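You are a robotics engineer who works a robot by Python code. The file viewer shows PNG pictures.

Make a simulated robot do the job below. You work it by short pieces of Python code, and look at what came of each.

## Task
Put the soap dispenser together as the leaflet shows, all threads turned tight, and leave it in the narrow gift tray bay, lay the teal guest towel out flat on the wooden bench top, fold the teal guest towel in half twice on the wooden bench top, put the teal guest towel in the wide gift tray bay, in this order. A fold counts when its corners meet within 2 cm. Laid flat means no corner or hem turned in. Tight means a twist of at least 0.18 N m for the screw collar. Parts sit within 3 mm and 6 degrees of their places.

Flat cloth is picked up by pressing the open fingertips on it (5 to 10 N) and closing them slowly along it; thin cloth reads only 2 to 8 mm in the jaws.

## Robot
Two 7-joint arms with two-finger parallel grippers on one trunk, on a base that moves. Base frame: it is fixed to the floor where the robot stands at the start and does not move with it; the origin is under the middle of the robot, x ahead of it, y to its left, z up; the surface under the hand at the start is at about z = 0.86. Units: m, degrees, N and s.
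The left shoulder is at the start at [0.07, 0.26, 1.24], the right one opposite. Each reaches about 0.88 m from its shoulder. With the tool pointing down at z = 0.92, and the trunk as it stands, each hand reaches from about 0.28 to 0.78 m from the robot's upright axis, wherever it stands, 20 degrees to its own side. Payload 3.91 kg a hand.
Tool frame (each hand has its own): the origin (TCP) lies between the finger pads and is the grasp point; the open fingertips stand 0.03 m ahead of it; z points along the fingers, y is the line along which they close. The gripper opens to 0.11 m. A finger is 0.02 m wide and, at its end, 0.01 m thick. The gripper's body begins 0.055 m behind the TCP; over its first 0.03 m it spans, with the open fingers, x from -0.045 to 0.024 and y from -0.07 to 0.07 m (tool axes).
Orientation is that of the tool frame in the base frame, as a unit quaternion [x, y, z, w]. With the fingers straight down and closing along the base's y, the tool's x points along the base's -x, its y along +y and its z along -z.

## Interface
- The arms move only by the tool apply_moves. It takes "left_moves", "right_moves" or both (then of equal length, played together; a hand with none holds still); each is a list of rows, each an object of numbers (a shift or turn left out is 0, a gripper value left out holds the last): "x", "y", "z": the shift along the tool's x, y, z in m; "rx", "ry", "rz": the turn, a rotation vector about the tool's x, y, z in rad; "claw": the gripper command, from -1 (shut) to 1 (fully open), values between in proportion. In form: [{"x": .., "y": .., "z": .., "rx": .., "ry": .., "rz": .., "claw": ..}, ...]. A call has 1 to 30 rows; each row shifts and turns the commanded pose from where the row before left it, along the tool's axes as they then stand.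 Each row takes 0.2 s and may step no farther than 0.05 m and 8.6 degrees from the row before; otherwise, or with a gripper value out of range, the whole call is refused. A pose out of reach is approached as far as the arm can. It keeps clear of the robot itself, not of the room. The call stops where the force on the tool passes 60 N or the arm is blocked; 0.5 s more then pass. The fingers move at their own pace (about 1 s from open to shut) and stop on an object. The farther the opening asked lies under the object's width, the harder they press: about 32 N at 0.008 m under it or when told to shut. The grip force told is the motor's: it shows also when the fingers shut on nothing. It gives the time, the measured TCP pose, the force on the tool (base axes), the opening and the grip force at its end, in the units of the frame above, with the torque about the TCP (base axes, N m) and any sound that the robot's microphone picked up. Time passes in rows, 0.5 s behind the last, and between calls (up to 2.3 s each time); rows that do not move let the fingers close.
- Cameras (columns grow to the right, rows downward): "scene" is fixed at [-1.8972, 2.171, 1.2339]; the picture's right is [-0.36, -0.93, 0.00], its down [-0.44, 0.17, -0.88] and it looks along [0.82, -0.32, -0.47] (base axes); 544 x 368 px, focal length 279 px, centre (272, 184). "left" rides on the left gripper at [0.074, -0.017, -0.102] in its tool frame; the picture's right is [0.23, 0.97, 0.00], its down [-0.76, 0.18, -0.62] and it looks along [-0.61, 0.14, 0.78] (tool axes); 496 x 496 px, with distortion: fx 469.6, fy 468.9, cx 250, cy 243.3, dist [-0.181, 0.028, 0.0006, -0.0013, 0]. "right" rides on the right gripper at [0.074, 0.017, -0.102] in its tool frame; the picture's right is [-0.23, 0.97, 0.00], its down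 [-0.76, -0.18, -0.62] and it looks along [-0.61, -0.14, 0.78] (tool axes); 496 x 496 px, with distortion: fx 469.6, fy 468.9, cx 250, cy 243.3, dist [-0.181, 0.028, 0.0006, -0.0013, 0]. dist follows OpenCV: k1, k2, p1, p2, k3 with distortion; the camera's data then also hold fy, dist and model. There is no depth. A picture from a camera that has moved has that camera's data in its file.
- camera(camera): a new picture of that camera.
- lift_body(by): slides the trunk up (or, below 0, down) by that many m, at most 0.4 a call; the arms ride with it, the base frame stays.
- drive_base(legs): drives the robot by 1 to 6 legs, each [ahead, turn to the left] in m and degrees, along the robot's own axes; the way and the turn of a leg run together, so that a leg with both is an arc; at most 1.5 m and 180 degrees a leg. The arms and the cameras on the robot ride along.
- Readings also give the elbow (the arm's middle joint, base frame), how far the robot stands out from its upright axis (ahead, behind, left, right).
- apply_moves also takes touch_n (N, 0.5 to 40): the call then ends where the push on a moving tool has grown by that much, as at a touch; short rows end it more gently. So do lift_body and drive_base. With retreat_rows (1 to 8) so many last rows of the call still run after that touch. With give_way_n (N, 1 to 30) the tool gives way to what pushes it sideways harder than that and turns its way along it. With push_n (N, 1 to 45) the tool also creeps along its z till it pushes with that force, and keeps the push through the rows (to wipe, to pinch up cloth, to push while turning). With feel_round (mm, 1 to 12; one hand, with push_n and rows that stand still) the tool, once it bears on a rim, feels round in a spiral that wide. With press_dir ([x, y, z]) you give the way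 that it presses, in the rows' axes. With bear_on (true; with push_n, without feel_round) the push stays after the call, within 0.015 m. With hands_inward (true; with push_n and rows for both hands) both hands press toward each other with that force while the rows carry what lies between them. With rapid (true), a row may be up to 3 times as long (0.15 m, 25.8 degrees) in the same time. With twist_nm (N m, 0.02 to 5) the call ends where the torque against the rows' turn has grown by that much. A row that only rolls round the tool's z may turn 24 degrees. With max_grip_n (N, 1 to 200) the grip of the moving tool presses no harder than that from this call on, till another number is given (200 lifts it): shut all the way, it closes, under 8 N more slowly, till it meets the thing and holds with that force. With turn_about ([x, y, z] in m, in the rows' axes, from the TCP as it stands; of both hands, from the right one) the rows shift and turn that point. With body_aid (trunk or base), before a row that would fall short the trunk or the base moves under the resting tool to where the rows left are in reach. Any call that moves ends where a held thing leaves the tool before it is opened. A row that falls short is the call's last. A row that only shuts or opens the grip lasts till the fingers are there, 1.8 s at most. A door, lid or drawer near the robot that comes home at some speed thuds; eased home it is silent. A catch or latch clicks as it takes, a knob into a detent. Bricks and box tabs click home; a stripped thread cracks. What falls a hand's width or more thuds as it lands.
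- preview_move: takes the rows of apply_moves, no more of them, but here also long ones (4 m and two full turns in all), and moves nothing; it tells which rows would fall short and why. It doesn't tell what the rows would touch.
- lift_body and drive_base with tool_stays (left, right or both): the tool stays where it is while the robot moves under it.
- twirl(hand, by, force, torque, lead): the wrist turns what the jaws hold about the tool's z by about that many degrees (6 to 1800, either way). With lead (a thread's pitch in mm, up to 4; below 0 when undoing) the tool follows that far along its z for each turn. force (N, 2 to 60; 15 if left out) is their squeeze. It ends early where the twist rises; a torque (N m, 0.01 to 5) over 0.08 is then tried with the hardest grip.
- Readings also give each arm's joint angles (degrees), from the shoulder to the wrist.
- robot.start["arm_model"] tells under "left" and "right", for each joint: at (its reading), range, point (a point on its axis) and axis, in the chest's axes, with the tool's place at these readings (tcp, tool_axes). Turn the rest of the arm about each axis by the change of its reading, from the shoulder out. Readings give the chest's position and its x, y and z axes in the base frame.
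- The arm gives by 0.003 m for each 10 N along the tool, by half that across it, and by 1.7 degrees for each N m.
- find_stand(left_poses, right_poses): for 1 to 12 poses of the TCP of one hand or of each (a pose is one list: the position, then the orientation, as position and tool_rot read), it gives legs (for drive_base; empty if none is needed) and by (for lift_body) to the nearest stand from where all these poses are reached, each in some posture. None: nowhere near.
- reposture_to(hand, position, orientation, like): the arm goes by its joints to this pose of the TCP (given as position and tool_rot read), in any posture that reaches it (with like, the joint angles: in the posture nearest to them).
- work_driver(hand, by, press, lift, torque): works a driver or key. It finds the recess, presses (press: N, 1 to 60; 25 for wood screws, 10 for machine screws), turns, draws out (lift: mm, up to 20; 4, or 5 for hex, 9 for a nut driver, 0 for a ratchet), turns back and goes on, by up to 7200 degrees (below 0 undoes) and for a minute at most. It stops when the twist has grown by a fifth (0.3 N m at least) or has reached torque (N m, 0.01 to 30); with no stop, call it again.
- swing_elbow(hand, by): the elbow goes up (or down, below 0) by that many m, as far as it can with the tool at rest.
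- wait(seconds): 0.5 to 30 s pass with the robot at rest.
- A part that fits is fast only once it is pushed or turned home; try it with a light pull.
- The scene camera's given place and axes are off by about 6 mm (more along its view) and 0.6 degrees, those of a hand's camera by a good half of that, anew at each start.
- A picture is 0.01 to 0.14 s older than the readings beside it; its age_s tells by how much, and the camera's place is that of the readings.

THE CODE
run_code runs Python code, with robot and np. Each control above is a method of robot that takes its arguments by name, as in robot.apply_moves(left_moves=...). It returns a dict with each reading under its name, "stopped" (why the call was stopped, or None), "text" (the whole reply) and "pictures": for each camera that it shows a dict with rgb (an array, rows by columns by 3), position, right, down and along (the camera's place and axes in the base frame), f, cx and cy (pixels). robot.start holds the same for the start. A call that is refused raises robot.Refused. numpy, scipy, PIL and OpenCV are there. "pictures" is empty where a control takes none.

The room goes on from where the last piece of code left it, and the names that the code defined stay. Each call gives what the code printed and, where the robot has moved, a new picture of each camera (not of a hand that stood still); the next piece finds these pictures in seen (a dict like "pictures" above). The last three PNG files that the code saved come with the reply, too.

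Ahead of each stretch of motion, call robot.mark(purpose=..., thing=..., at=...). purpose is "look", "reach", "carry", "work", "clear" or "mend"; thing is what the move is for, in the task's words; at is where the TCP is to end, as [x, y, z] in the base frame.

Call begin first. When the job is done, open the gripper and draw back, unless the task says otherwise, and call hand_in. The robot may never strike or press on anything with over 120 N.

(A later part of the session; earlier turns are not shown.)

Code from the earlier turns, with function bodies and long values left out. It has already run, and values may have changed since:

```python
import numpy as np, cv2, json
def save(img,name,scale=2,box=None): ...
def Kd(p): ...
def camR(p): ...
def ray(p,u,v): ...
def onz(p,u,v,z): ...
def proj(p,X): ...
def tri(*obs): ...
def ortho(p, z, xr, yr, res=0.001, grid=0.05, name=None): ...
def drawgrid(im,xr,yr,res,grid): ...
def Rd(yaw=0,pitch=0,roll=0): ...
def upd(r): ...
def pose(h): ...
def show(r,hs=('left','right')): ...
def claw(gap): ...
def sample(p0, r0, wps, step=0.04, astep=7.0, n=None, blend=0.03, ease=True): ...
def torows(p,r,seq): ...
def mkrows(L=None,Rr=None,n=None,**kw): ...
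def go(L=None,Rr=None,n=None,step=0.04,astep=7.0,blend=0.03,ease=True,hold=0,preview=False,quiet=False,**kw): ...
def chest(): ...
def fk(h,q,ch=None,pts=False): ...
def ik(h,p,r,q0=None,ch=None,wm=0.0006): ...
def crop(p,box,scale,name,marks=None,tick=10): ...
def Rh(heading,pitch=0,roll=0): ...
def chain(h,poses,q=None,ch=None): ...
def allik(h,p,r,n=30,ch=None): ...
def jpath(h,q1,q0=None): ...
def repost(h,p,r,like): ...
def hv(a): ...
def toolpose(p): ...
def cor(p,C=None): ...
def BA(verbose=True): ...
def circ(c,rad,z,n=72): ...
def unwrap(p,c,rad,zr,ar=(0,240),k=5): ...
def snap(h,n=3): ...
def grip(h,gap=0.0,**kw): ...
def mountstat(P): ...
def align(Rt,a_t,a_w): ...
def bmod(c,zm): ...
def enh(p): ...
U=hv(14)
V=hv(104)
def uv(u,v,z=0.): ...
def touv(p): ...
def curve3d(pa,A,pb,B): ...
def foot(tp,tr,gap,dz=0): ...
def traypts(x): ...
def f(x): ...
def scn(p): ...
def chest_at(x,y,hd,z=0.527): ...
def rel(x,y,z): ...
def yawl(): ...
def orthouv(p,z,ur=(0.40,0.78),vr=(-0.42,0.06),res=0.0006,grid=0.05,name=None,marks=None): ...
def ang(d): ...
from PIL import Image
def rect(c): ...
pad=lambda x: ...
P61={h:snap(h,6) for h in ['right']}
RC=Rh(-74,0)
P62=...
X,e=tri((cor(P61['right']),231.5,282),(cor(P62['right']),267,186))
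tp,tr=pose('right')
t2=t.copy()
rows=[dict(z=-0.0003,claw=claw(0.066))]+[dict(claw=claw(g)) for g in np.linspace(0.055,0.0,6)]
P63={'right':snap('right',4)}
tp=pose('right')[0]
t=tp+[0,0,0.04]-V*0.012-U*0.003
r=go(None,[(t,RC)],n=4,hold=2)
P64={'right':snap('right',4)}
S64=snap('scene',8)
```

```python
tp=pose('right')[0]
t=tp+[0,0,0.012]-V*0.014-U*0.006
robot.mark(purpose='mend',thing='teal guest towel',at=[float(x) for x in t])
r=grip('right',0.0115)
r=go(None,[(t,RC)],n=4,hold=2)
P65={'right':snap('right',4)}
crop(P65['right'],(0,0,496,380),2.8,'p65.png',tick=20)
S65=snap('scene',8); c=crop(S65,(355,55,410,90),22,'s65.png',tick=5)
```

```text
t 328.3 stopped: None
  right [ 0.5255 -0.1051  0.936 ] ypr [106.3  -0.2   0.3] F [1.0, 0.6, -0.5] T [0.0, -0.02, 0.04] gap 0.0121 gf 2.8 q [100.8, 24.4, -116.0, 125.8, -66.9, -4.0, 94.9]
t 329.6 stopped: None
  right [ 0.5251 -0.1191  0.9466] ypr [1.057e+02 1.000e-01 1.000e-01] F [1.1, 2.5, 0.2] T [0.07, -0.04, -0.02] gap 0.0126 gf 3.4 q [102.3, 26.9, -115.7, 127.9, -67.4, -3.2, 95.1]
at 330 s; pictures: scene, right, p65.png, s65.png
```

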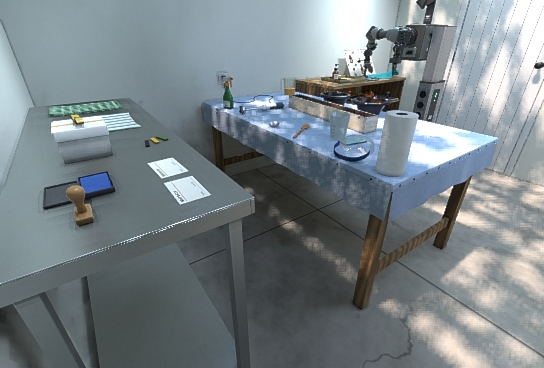

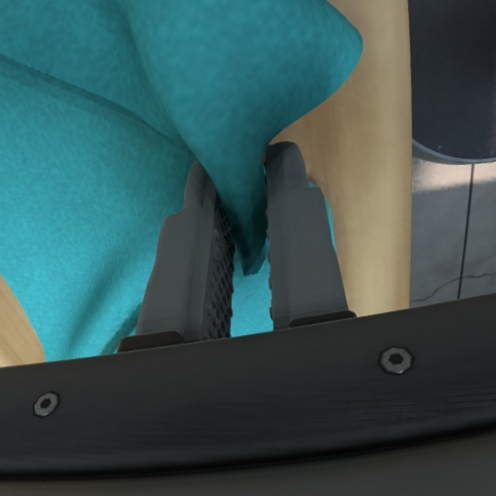

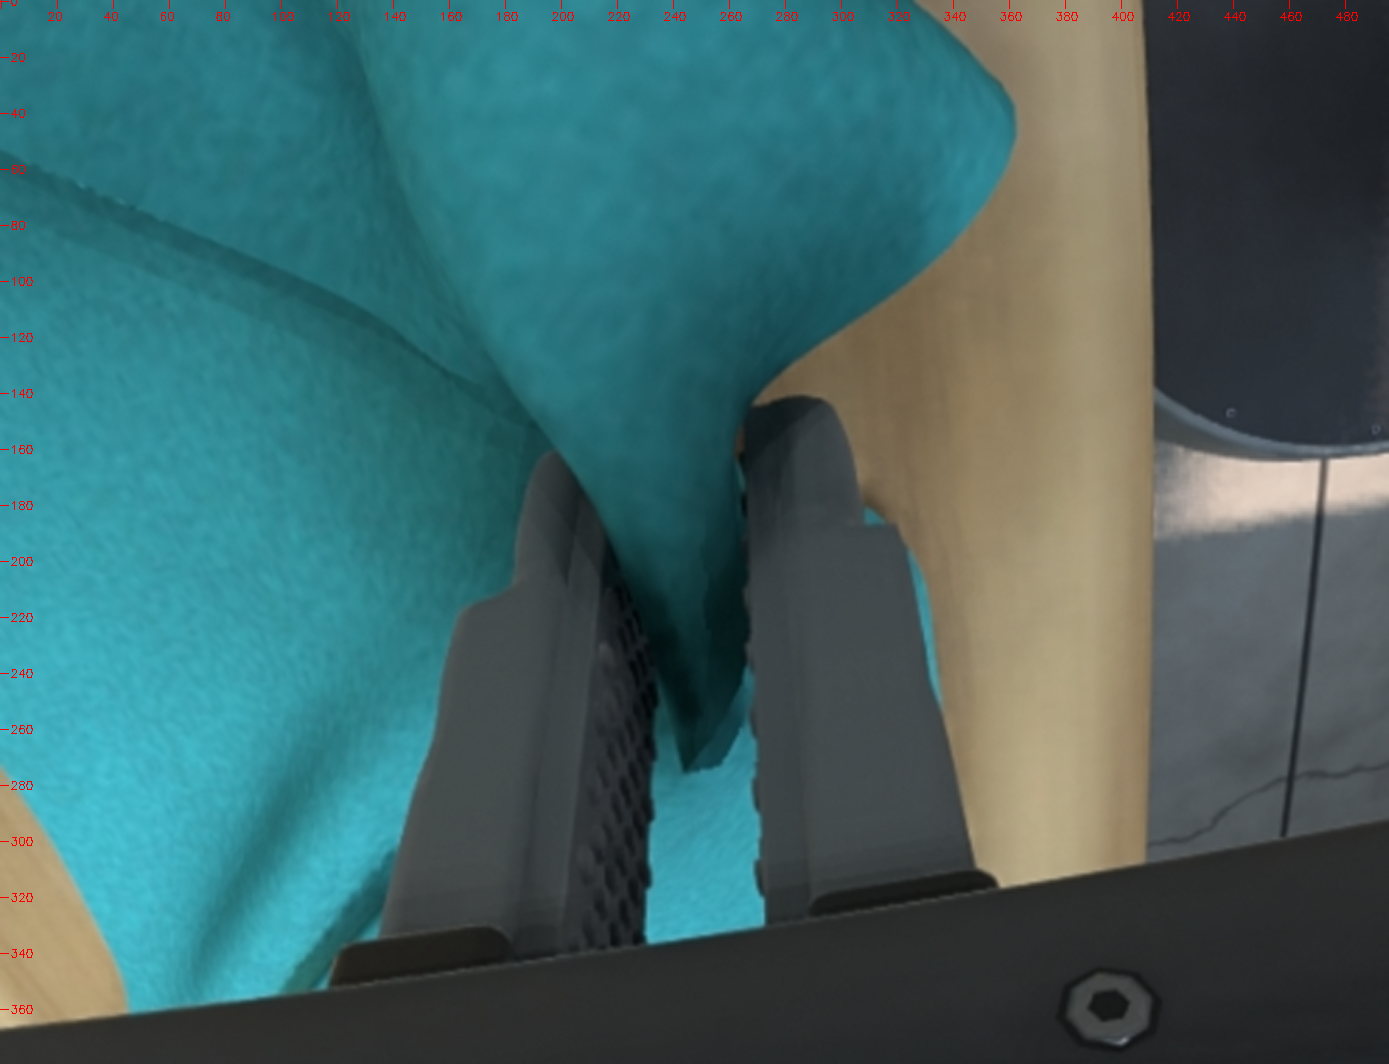

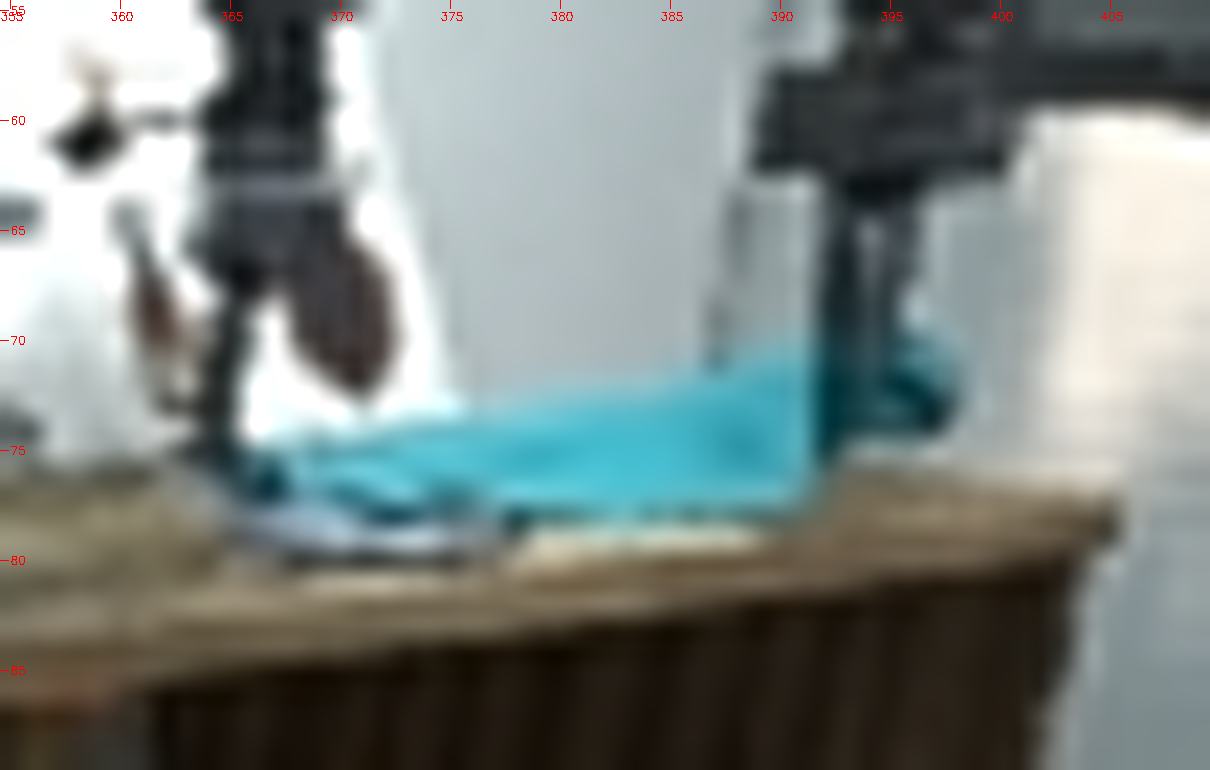

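```python
r=upd(robot.apply_moves(right_moves=[dict(claw=claw(0.017))]+[dict(x=0.0)]*3)); show(r,['right'])
P66={'right':snap('right',4)}
crop(P66['right'],(0,0,496,380),2.8,'p66.png',tick=20)
S66=snap('scene',8); c=crop(S66,(355,55,410,90),22,'s66.png',tick=5)
```

```text
t 330.8 stopped: None
  right [ 0.5262 -0.1186  0.9442] ypr [105.7   0.    0.2] F [-0.6, 0.7, 0.0] T [-0.01, 0.02, -0.02] gap 0.0173 gf 0.1 q [102.3, 27.1, -115.8, 128.0, -67.4, -3.3, 95.1]
at 331 s; pictures: scene, right, p66.png, s66.png
```

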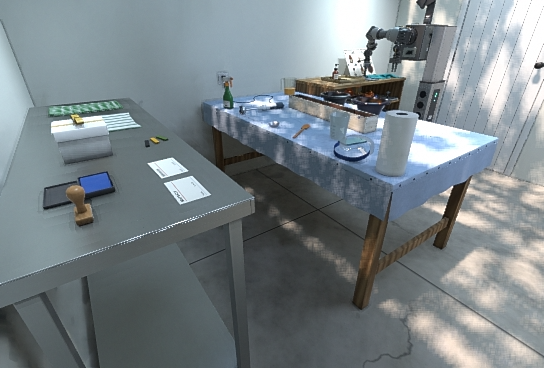

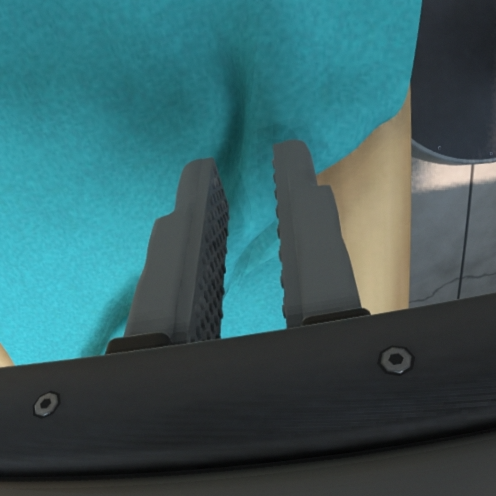

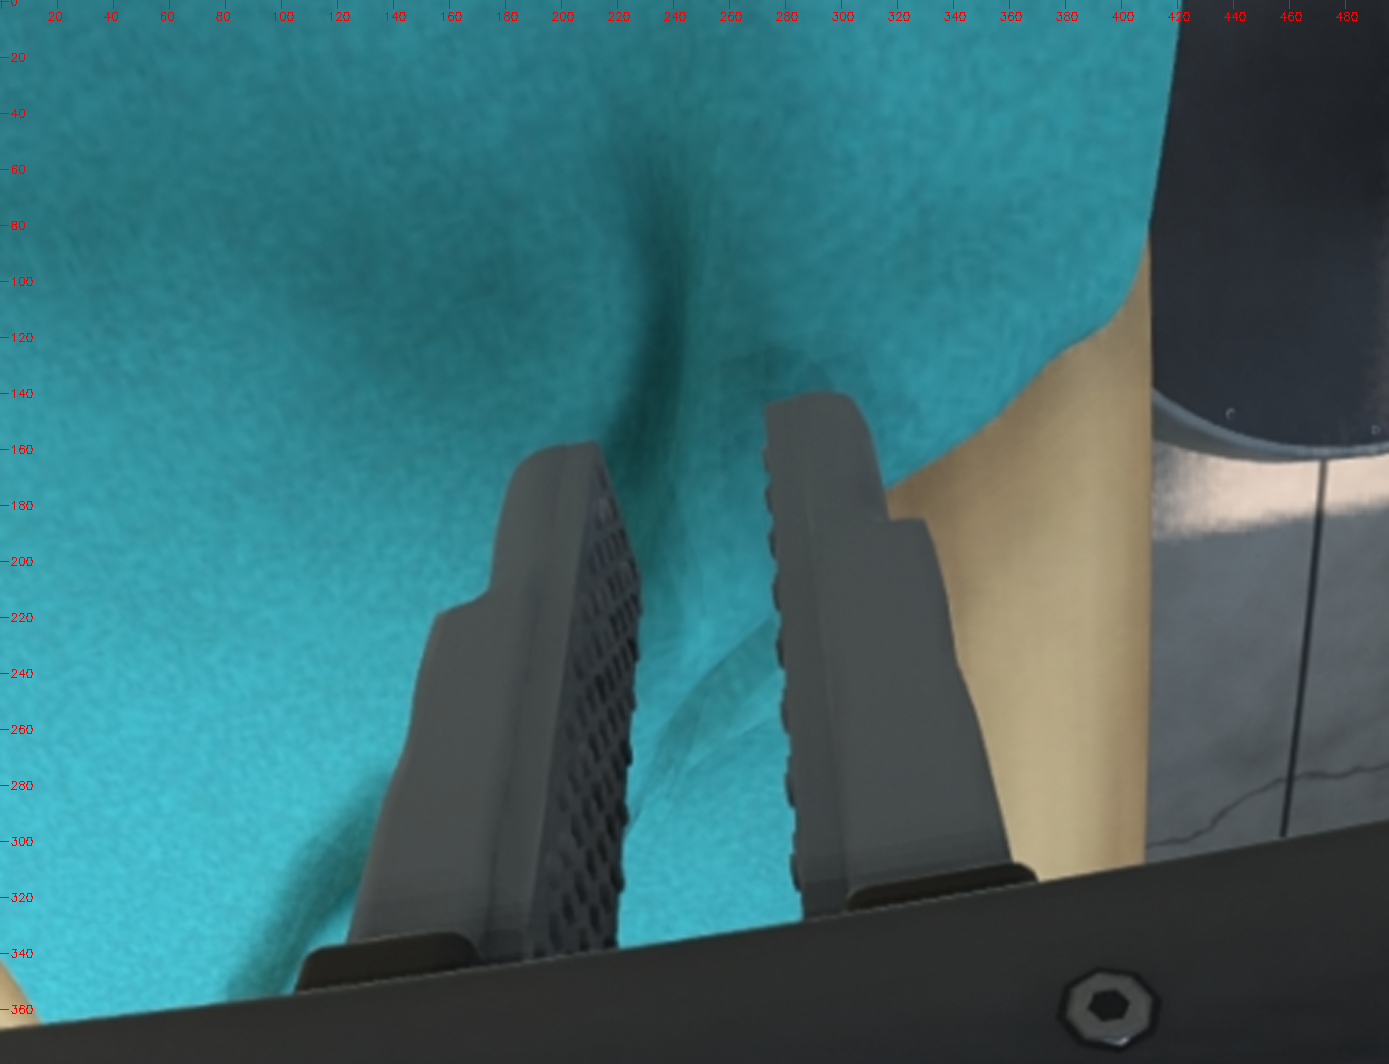

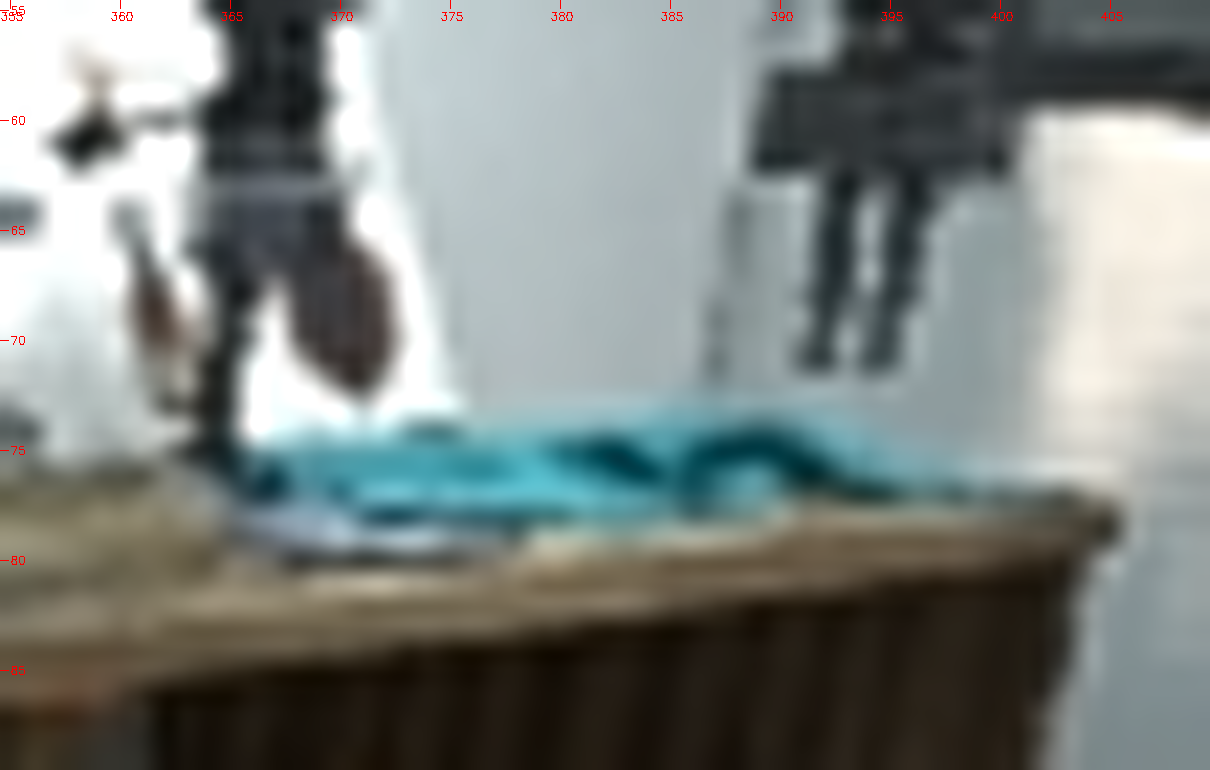

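```python
t=uv(0.54,-0.365,1.08)
Rw=[(t,Rh(-72,0),0.11)]
rp=go(None,Rw,preview=True)
if 'every row' in rp['text']:
    robot.mark(purpose='look',thing='teal guest towel',at=[float(x) for x in t])
    r=go(None,Rw)
    P67={'right':snap('right',5)}
    crop(P67['right'],(0,0,496,380),2.8,'p67.png',tick=20)
    orthouv(cor(P67['right']),0.865,ur=(0.36,0.76),res=0.0004,name='o67.png');
```

```text
6 rows: every row is in reach
t 332.6 stopped: None
  right [ 0.6125 -0.2248  1.0762] ypr [ 1.082e+02 -1.000e-01  1.000e-01] F [0.0, 0.4, -0.2] T [0.03, 0.02, -0.02] gap 0.11 gf 0.0 q [123.8, 43.3, -120.2, 117.8, -73.7, 18.5, 65.4]
at 333 s; pictures: scene, right, p67.png, o67.png
```

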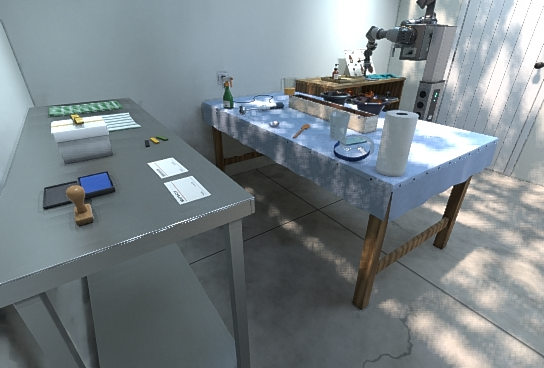

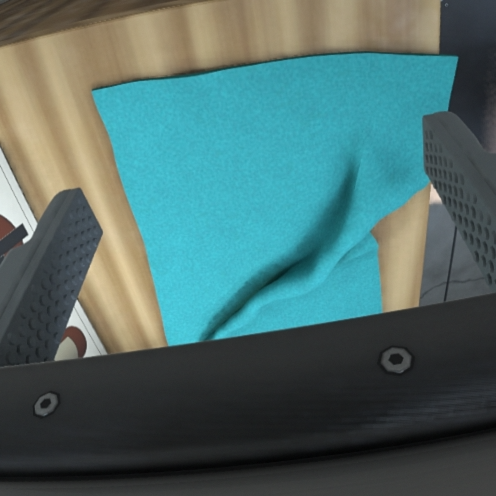

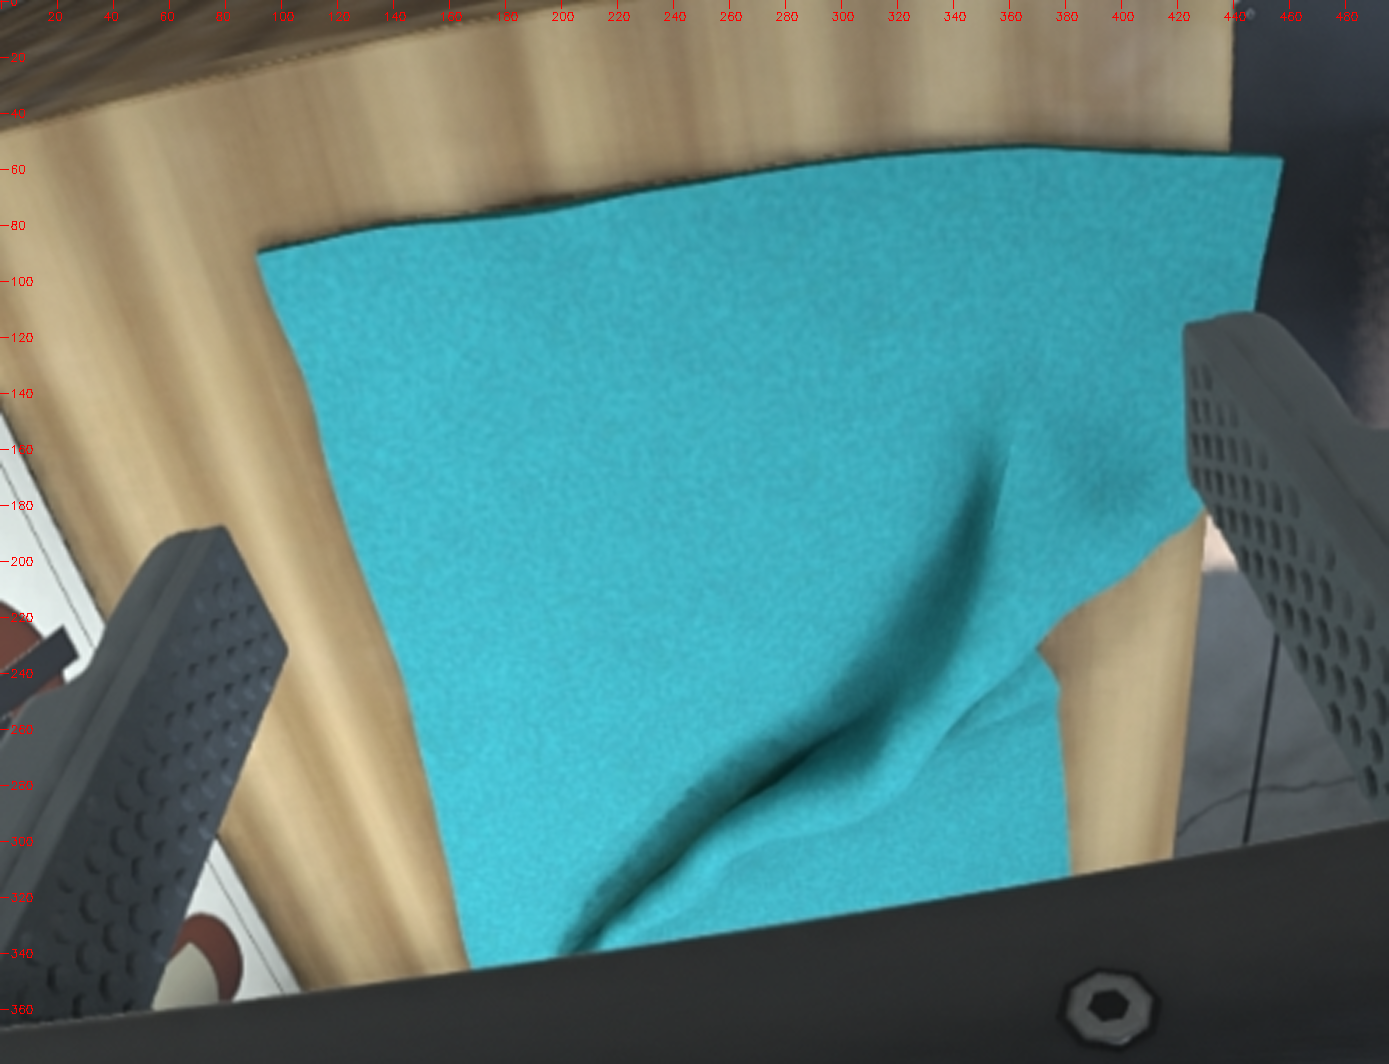

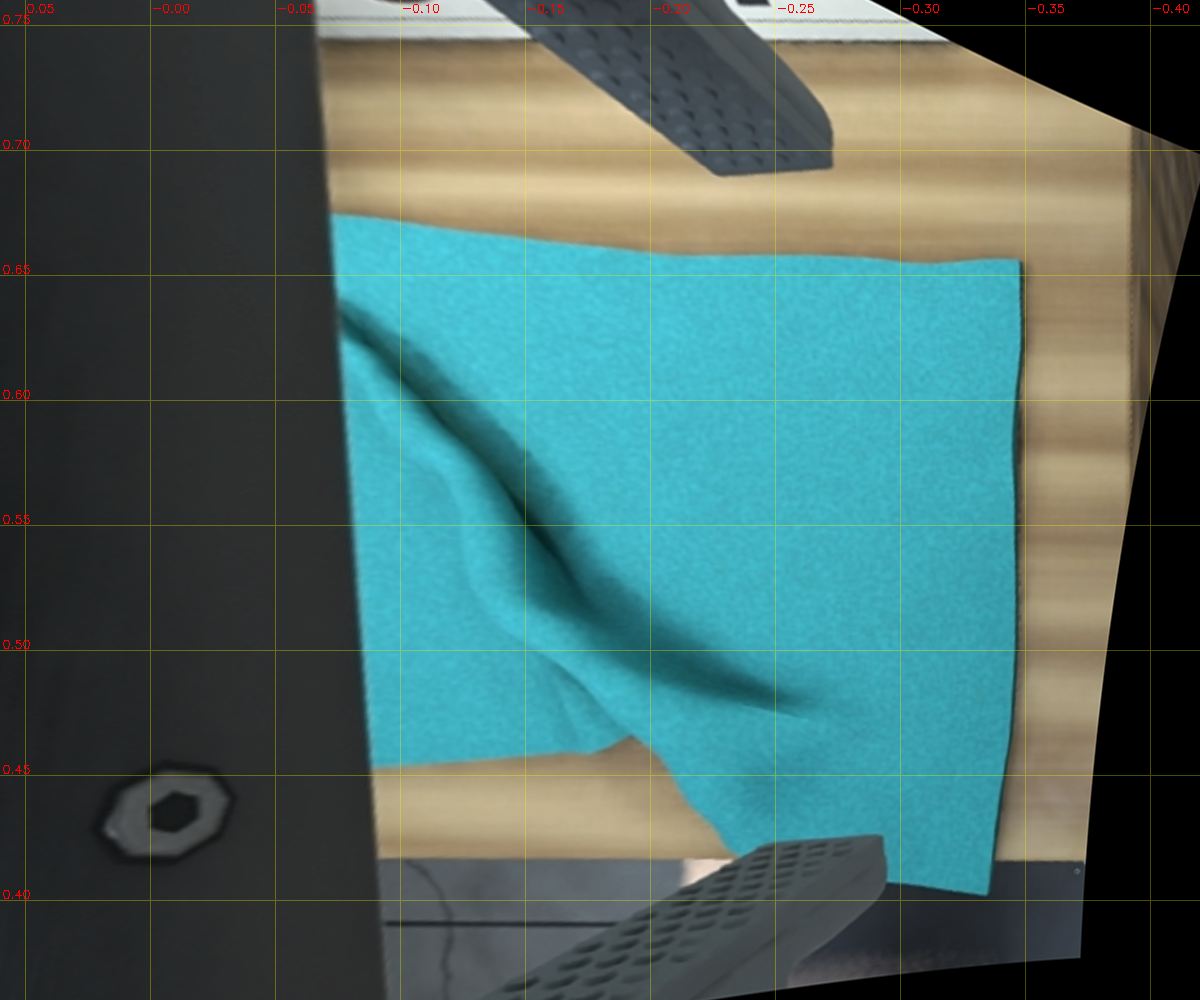

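```python
Ap=touv(pose('left')[0])[:2]; P0=np.array([0.56,-0.322])
def rot2(r,a):
    a=np.radians(a); return np.array([r[0]*np.cos(a)-r[1]*np.sin(a),r[0]*np.sin(a)+r[1]*np.cos(a)])
Rs=Rh(-76,0)
robot.mark(purpose='reach',thing='teal guest towel',at=[float(x) for x in uv(*P0,0.895)])
r=go(None,[(uv(*P0,0.96),Rs,0.05),(uv(*P0,0.903),Rs,0.04)])
r=go(None,[(uv(*P0,0.891),Rs)],n=3,ease=False,touch_n=2.5)
tp=pose('right')[0]; q0=touv(tp)[:2]
Rw=[(uv(*(Ap+rot2(q0-Ap,a)*(1+0.008*a/9)),tp[2]),Rh(-76+a,0)) for a in (3,6,9)]
robot.mark(purpose='work',thing='teal guest towel',at=[float(x) for x in Rw[-1][0]])
r=go(None,Rw,n=8,blend=0,push_n=3)
S68=snap('scene',8); c=crop(S68,(355,55,410,90),22,'s68.png',tick=5)
```

```text
t 334.2 stopped: None
  right [ 0.6185 -0.1731  0.9062] ypr [ 1.04e+02 -1.00e-01  1.00e-01] F [0.7, 0.3, -0.6] T [0.02, 0.0, 0.02] gap 0.0402 gf 0.2 q [100.9, 33.9, -124.1, 109.5, -60.8, -0.3, 71.7]
t 335.6 stopped: stopped in row 3 (right hand): the force on the tool changed by as much as was asked; the commanded pose now lies on the row's line, as far along as the tool got
  right [ 0.6226 -0.1773  0.895 ] ypr [ 1.04e+02 -1.00e-01  1.00e-01] F [0.3, 0.4, 2.6] T [-0.02, 0.01, 0.0] gap 0.0402 gf 0.2 q [99.4, 34.2, -124.4, 107.7, -60.0, -0.9, 69.8]
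t 337.5 stopped: None
  right [ 0.6706 -0.1834  0.8937] ypr [112.8   0.2  -0. ] F [-1.0, -0.2, 3.0] T [-0.02, 0.06, -0.02] gap 0.0402 gf 0.1 q [99.3, 32.7, -125.4, 96.7, -58.8, 4.4, 53.0]
at 337 s; pictures: scene, right, s68.png
```

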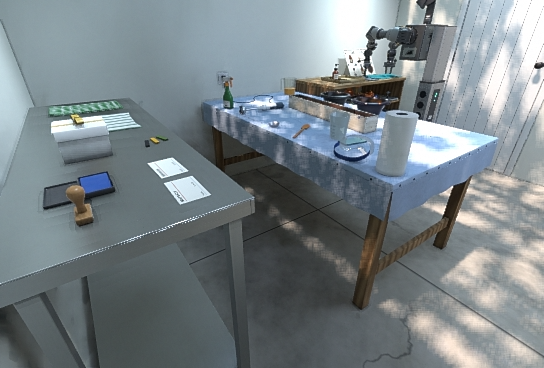

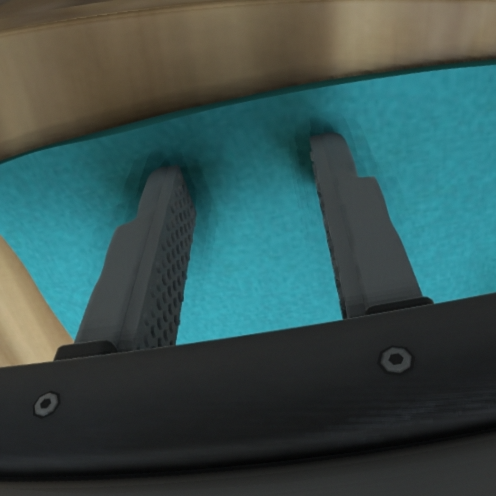

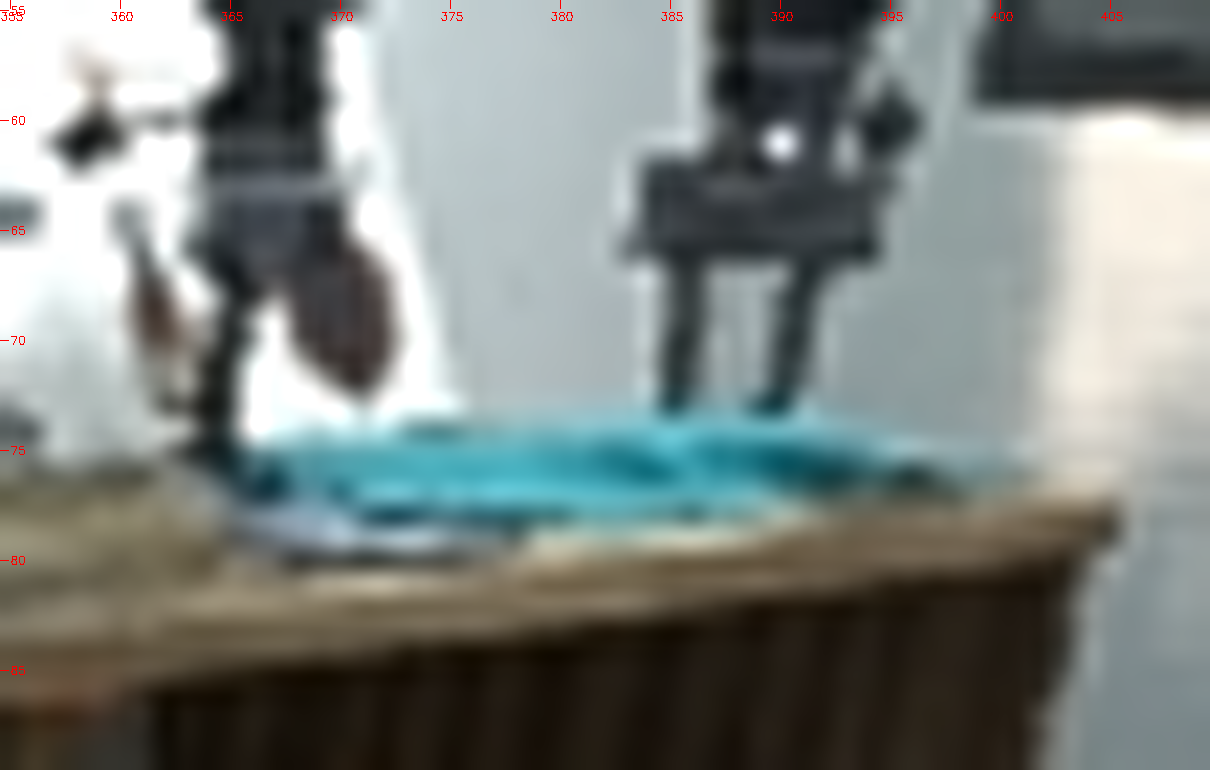

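```python
t=uv(0.62,-0.375,1.09)
Rw=[(pose('right')[0]+[0,0,0.04],None,0.06),(t,Rh(-60,0),0.11)]
robot.mark(purpose='clear',thing='teal guest towel',at=[float(x) for x in t])
r=go(None,Rw)
P69={'right':snap('right',5)}
crop(P69['right'],(0,0,496,380),2.8,'p69.png',tick=20)
orthouv(cor(P69['right']),0.865,ur=(0.36,0.76),res=0.0004,name='o69.png');
```

```text
t 339.3 stopped: None
  right [ 0.689  -0.2142  1.0896] ypr [120.4  -0.3  -0. ] F [0.1, -0.2, 0.0] T [-0.01, 0.01, 0.02] gap 0.1102 gf 0.1 q [121.6, 36.3, -122.5, 97.1, -74.4, 23.1, 39.5]
at 339 s; pictures: scene, right, p69.png, o69.png
```

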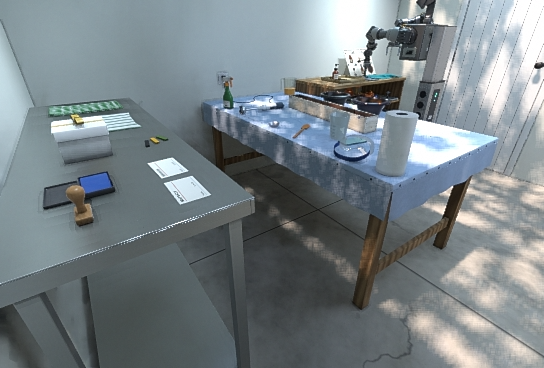

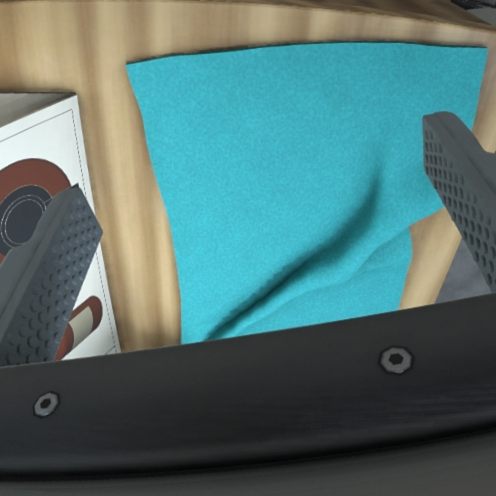

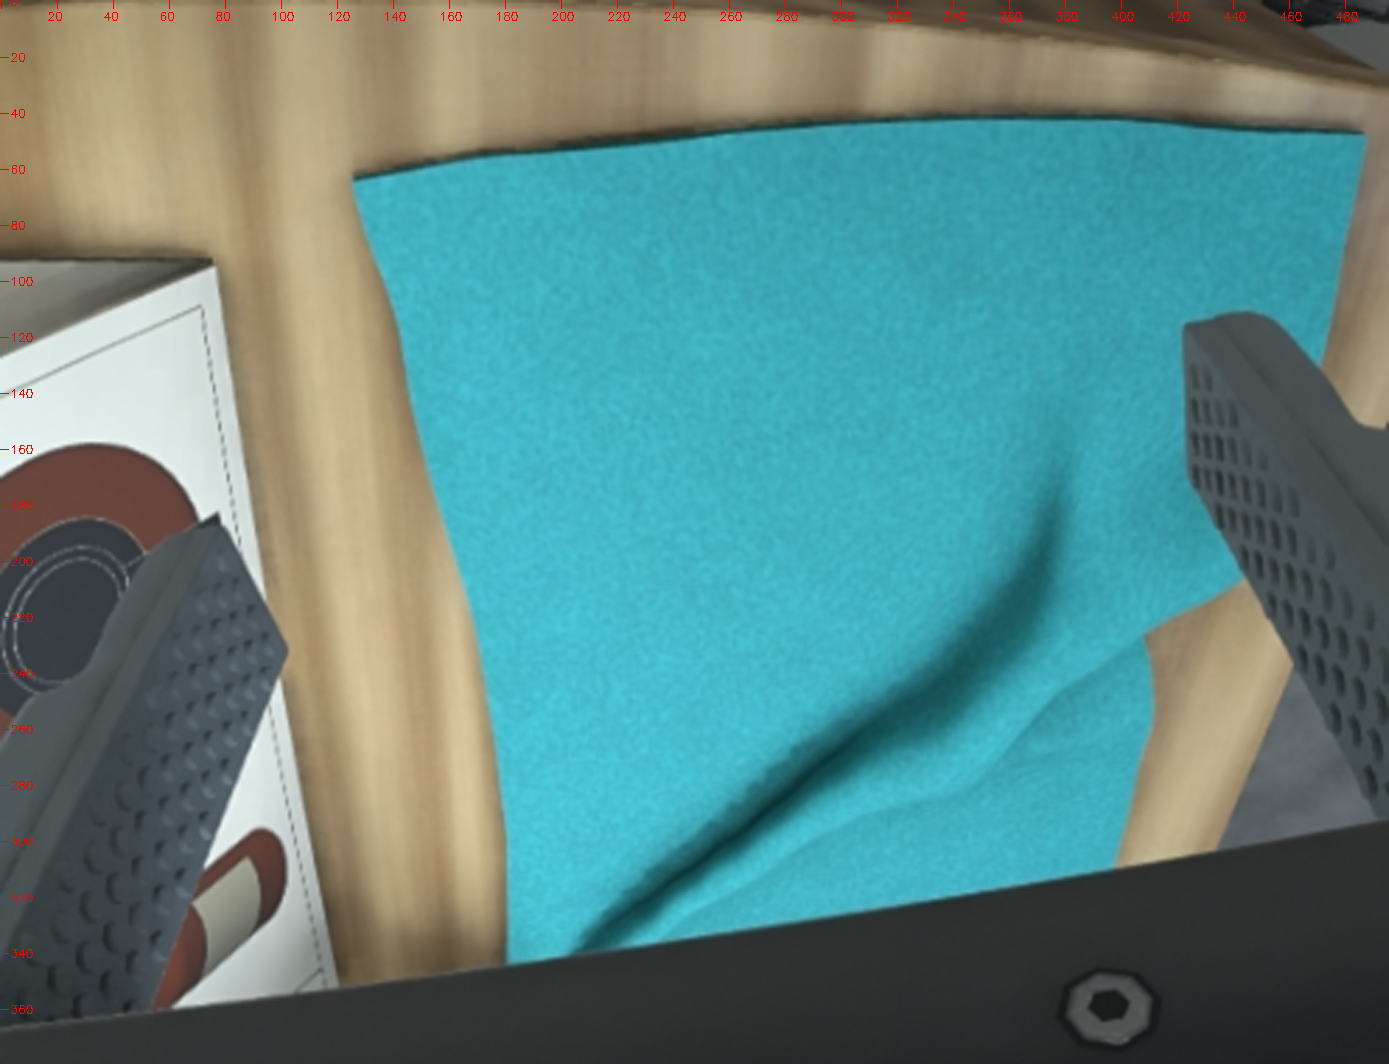

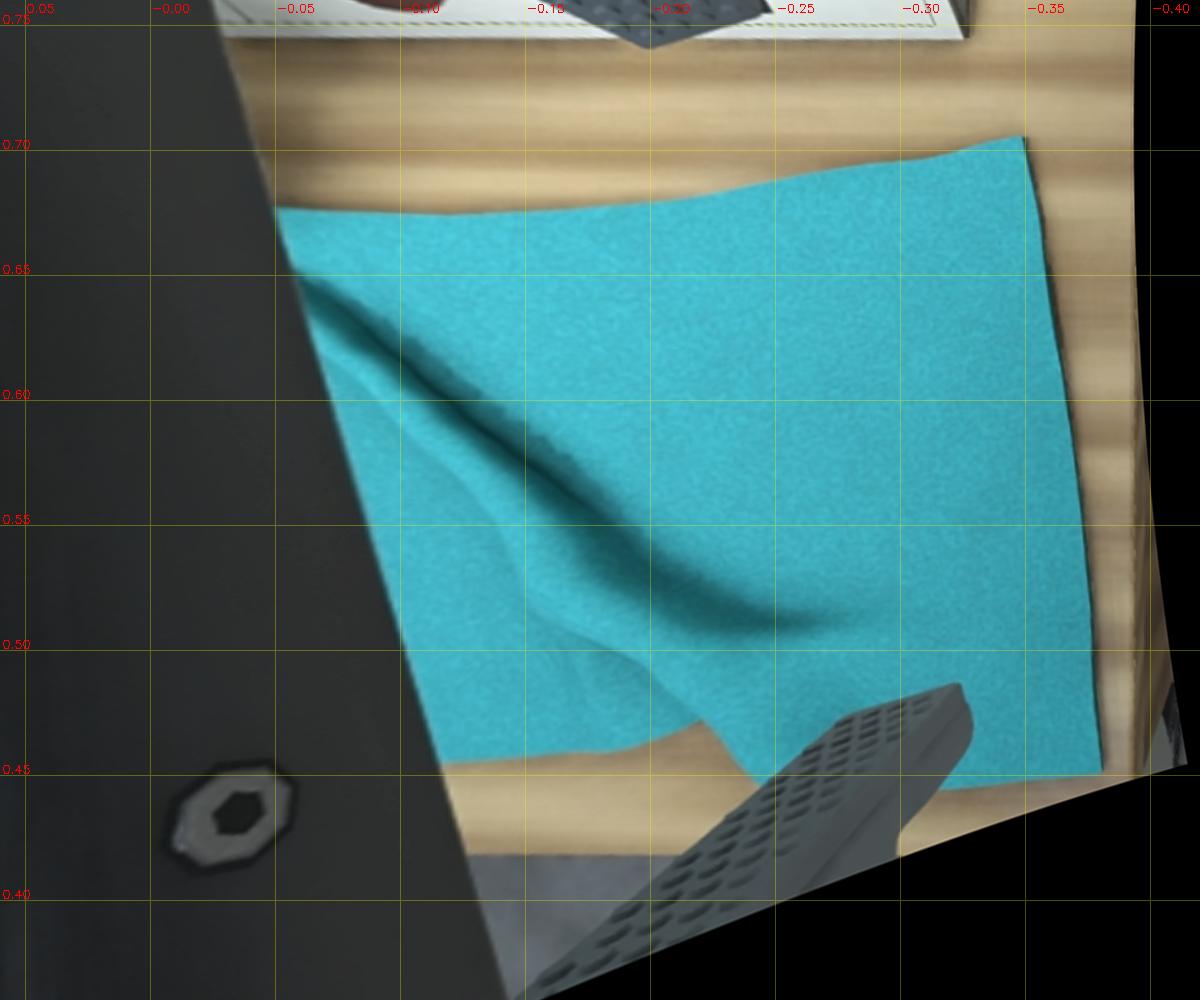

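```python
tp=pose('left')[0]
t=uv(0.54,0.01,1.05)
robot.mark(purpose='clear',thing='teal guest towel',at=[float(x) for x in t])
r=go([(tp+[0,0,-0.002],None,0.04)],None,n=1,hold=2,quiet=True)
Lw=[(pose('left')[0]+[0,0,0.05],Rh(63,0),0.07),(t,Rh(98,0),0.11)]
rp=go(Lw,None,preview=True)
if 'every row' in rp['text']:
    r=go(Lw,None)
    P70={h:snap(h,5) for h in ('left','right')}
    crop(P70['left'],(0,0,496,380),2.8,'p70.png',tick=20)
    a=orthouv(cor(P70['left']),0.865,ur=(0.38,0.76),res=0.0005); b=orthouv(cor(P70['right']),0.865,ur=(0.38,0.76),res=0.0005)
    Image.fromarray(np.hstack([a,b])).save('o70.png')
```

```text
8 rows: every row is in reach
t 342.0 stopped: None
  left [0.5229 0.1423 1.0492] ypr [-82.1  -0.   -0.2] F [0.3, -0.6, -0.2] T [0.02, -0.01, -0.01] gap 0.1099 gf 0.2 q [111.9, 9.4, -106.2, 108.9, -71.2, 16.6, 94.3]
at 342 s; pictures: scene, left, p70.png, o70.png
```

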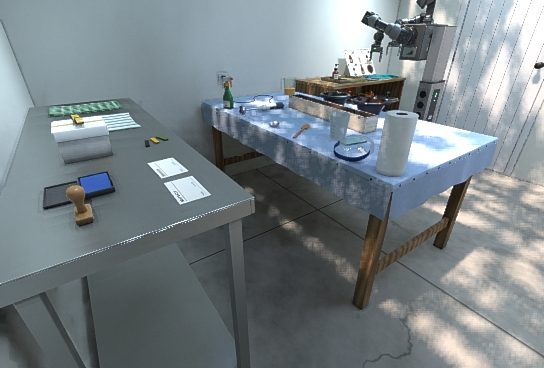

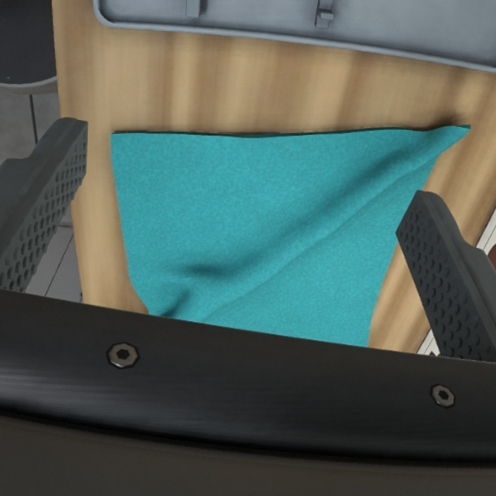

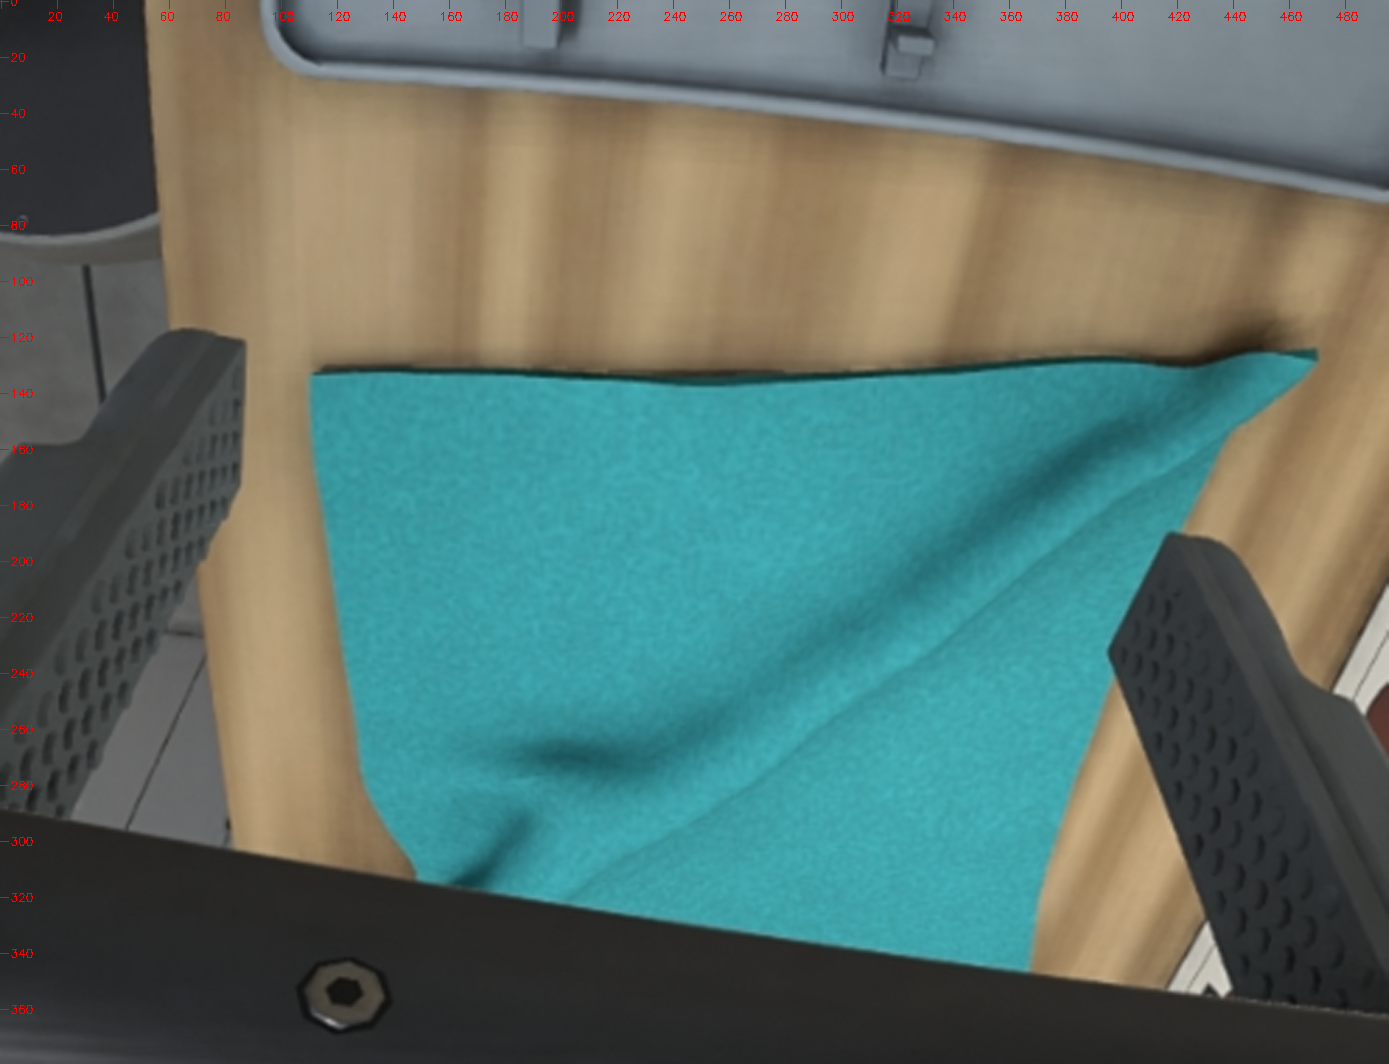

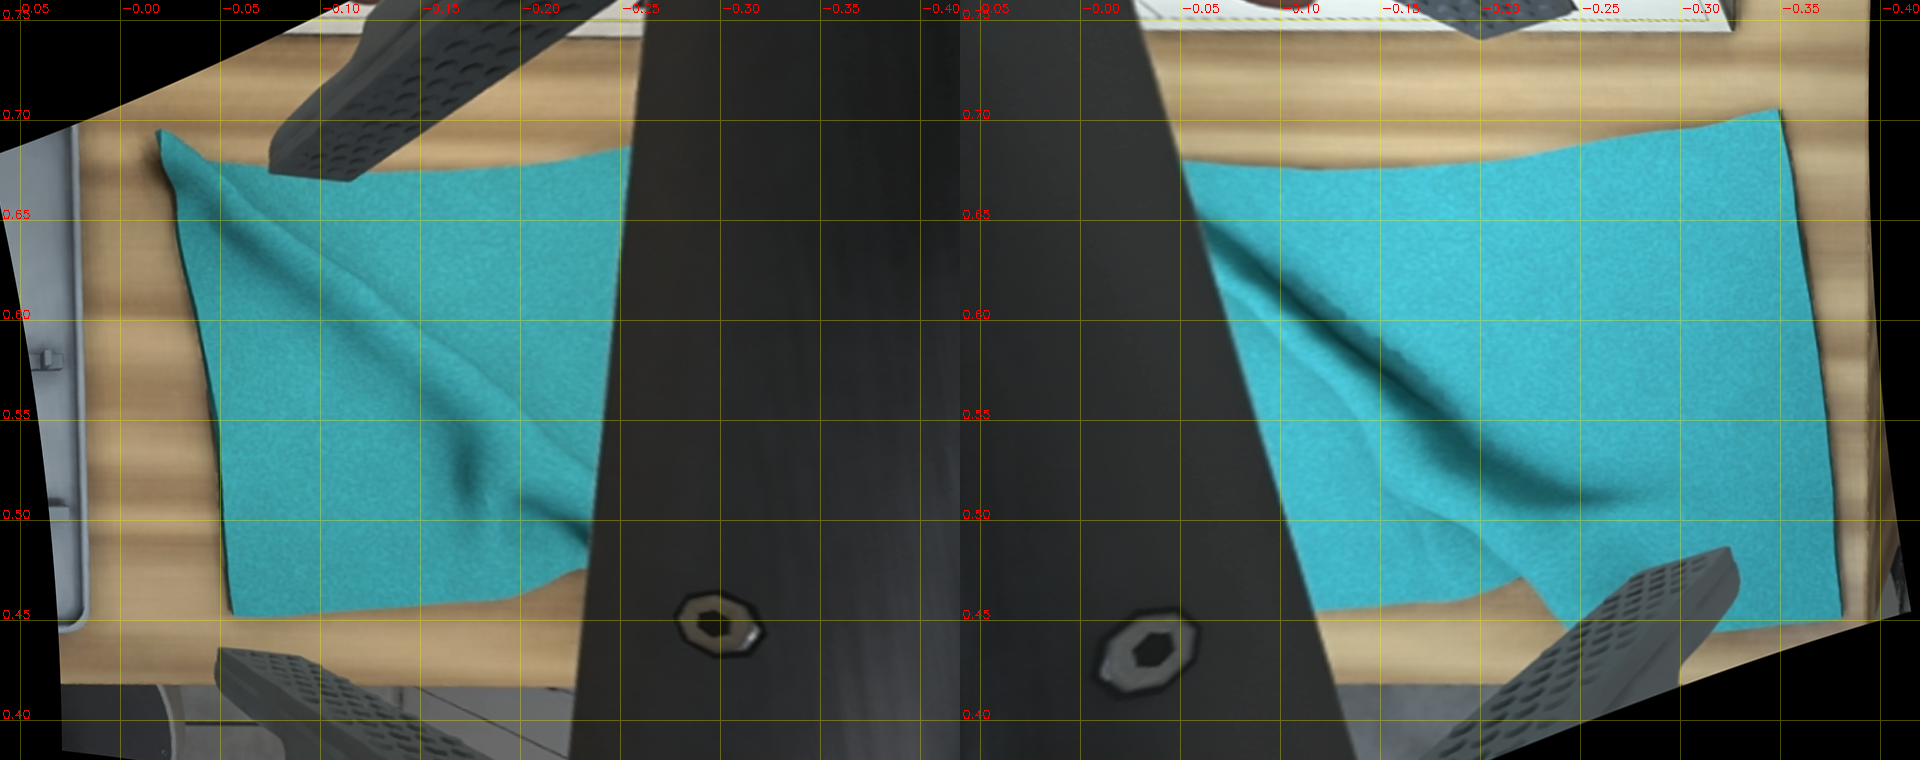

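```python
pD=np.array([0.484,-0.082]); pB=np.array([0.678,-0.329])
RLs,RRs=Rh(104,0),Rh(-26,0)
Lw=[(uv(*pD,0.95),RLs,0.04),(uv(*pD,0.901),RLs,0.025)]
Rw=[(uv(*pB,0.95),RRs,0.04),(uv(*pB,0.901),RRs,0.025)]
rp=go(Lw,Rw,preview=True); assert 'every row' in rp['text']
robot.mark(purpose='reach',thing='teal guest towel',at=[float(x) for x in uv(*pD,0.895)])
r=go(Lw,Rw)
r=go([(uv(*pD,0.892),RLs)],[(uv(*pB,0.892),RRs)],n=3,ease=False,touch_n=2.5)
tl=pose('left')[0]; tr_=pose('right')[0]
robot.mark(purpose='work',thing='teal guest towel',at=[float(x) for x in tl-U*0.016+V*0.035])
A_=mkrows([(tl-U*0.016+V*0.035,Rh(100,0))],[(tr_-U*0.004,RRs)],n=8)
for k in A_: A_[k]=[dict(x=0.0)]*3+A_[k]
r=upd(robot.apply_moves(**A_,push_n=3.5)); show(r)
S71=snap('scene',8); c=crop(S71,(355,55,410,90),22,'s71.png',tick=5)
```

```text
8 rows: every row is in reach
t 344.0 stopped: None
  left [0.4874 0.0374 0.9025] ypr [-76.   -0.2   0.1] F [0.1, -0.3, -0.2] T [0.02, -0.01, 0.0] gap 0.0244 gf 0.2 q [95.0, -8.1, -113.1, 101.3, -65.9, 0.3, 109.5]
  right [ 0.741  -0.1538  0.9035] ypr [ 1.54e+02 -1.00e-01 -2.00e-01] F [0.0, 0.7, 0.4] T [0.02, 0.01, 0.01] gap 0.0247 gf 0.1 q [98.4, 23.5, -127.5, 76.1, -57.9, 15.2, 3.5]
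t 345.3 stopped: stopped in row 3 (right hand): the force on the tool changed by as much as was asked; the commanded pose now lies on the row's line, as far along as the tool got
  left [0.49   0.0373 0.8943] ypr [-76.    0.1  -0.2] F [0.6, -0.6, 1.6] T [0.01, -0.02, -0.02] gap 0.0244 gf 0.1 q [94.1, -7.9, -113.5, 100.5, -65.3, -0.1, 108.4]
  right [ 0.7385 -0.1552  0.8942] ypr [154.   -0.2  -0.3] F [-0.3, 0.2, 0.9] T [-0.01, 0.03, -0.01] gap 0.0247 gf 0.1 q [97.5, 23.6, -127.4, 76.3, -57.4, 14.3, 3.7]
t 348.0 stopped: None
  left [0.4651 0.0675 0.8937] ypr [-80.    0.1   0.2] F [0.6, -1.5, 2.9] T [-0.02, 0.0, 0.05] gap 0.0244 gf 0.0 q [94.3, -3.5, -114.2, 109.2, -65.4, -4.1, 108.1]
  right [ 0.7368 -0.1557  0.8936] ypr [ 1.54e+02  2.00e-01 -1.00e-01] F [1.5, 0.4, 3.3] T [-0.03, -0.04, 0.0] gap 0.0247 gf 0.0 q [97.4, 23.7, -127.3, 76.8, -57.8, 14.3, 3.8]
at 348 s; pictures: scene, right, left, s71.png
```

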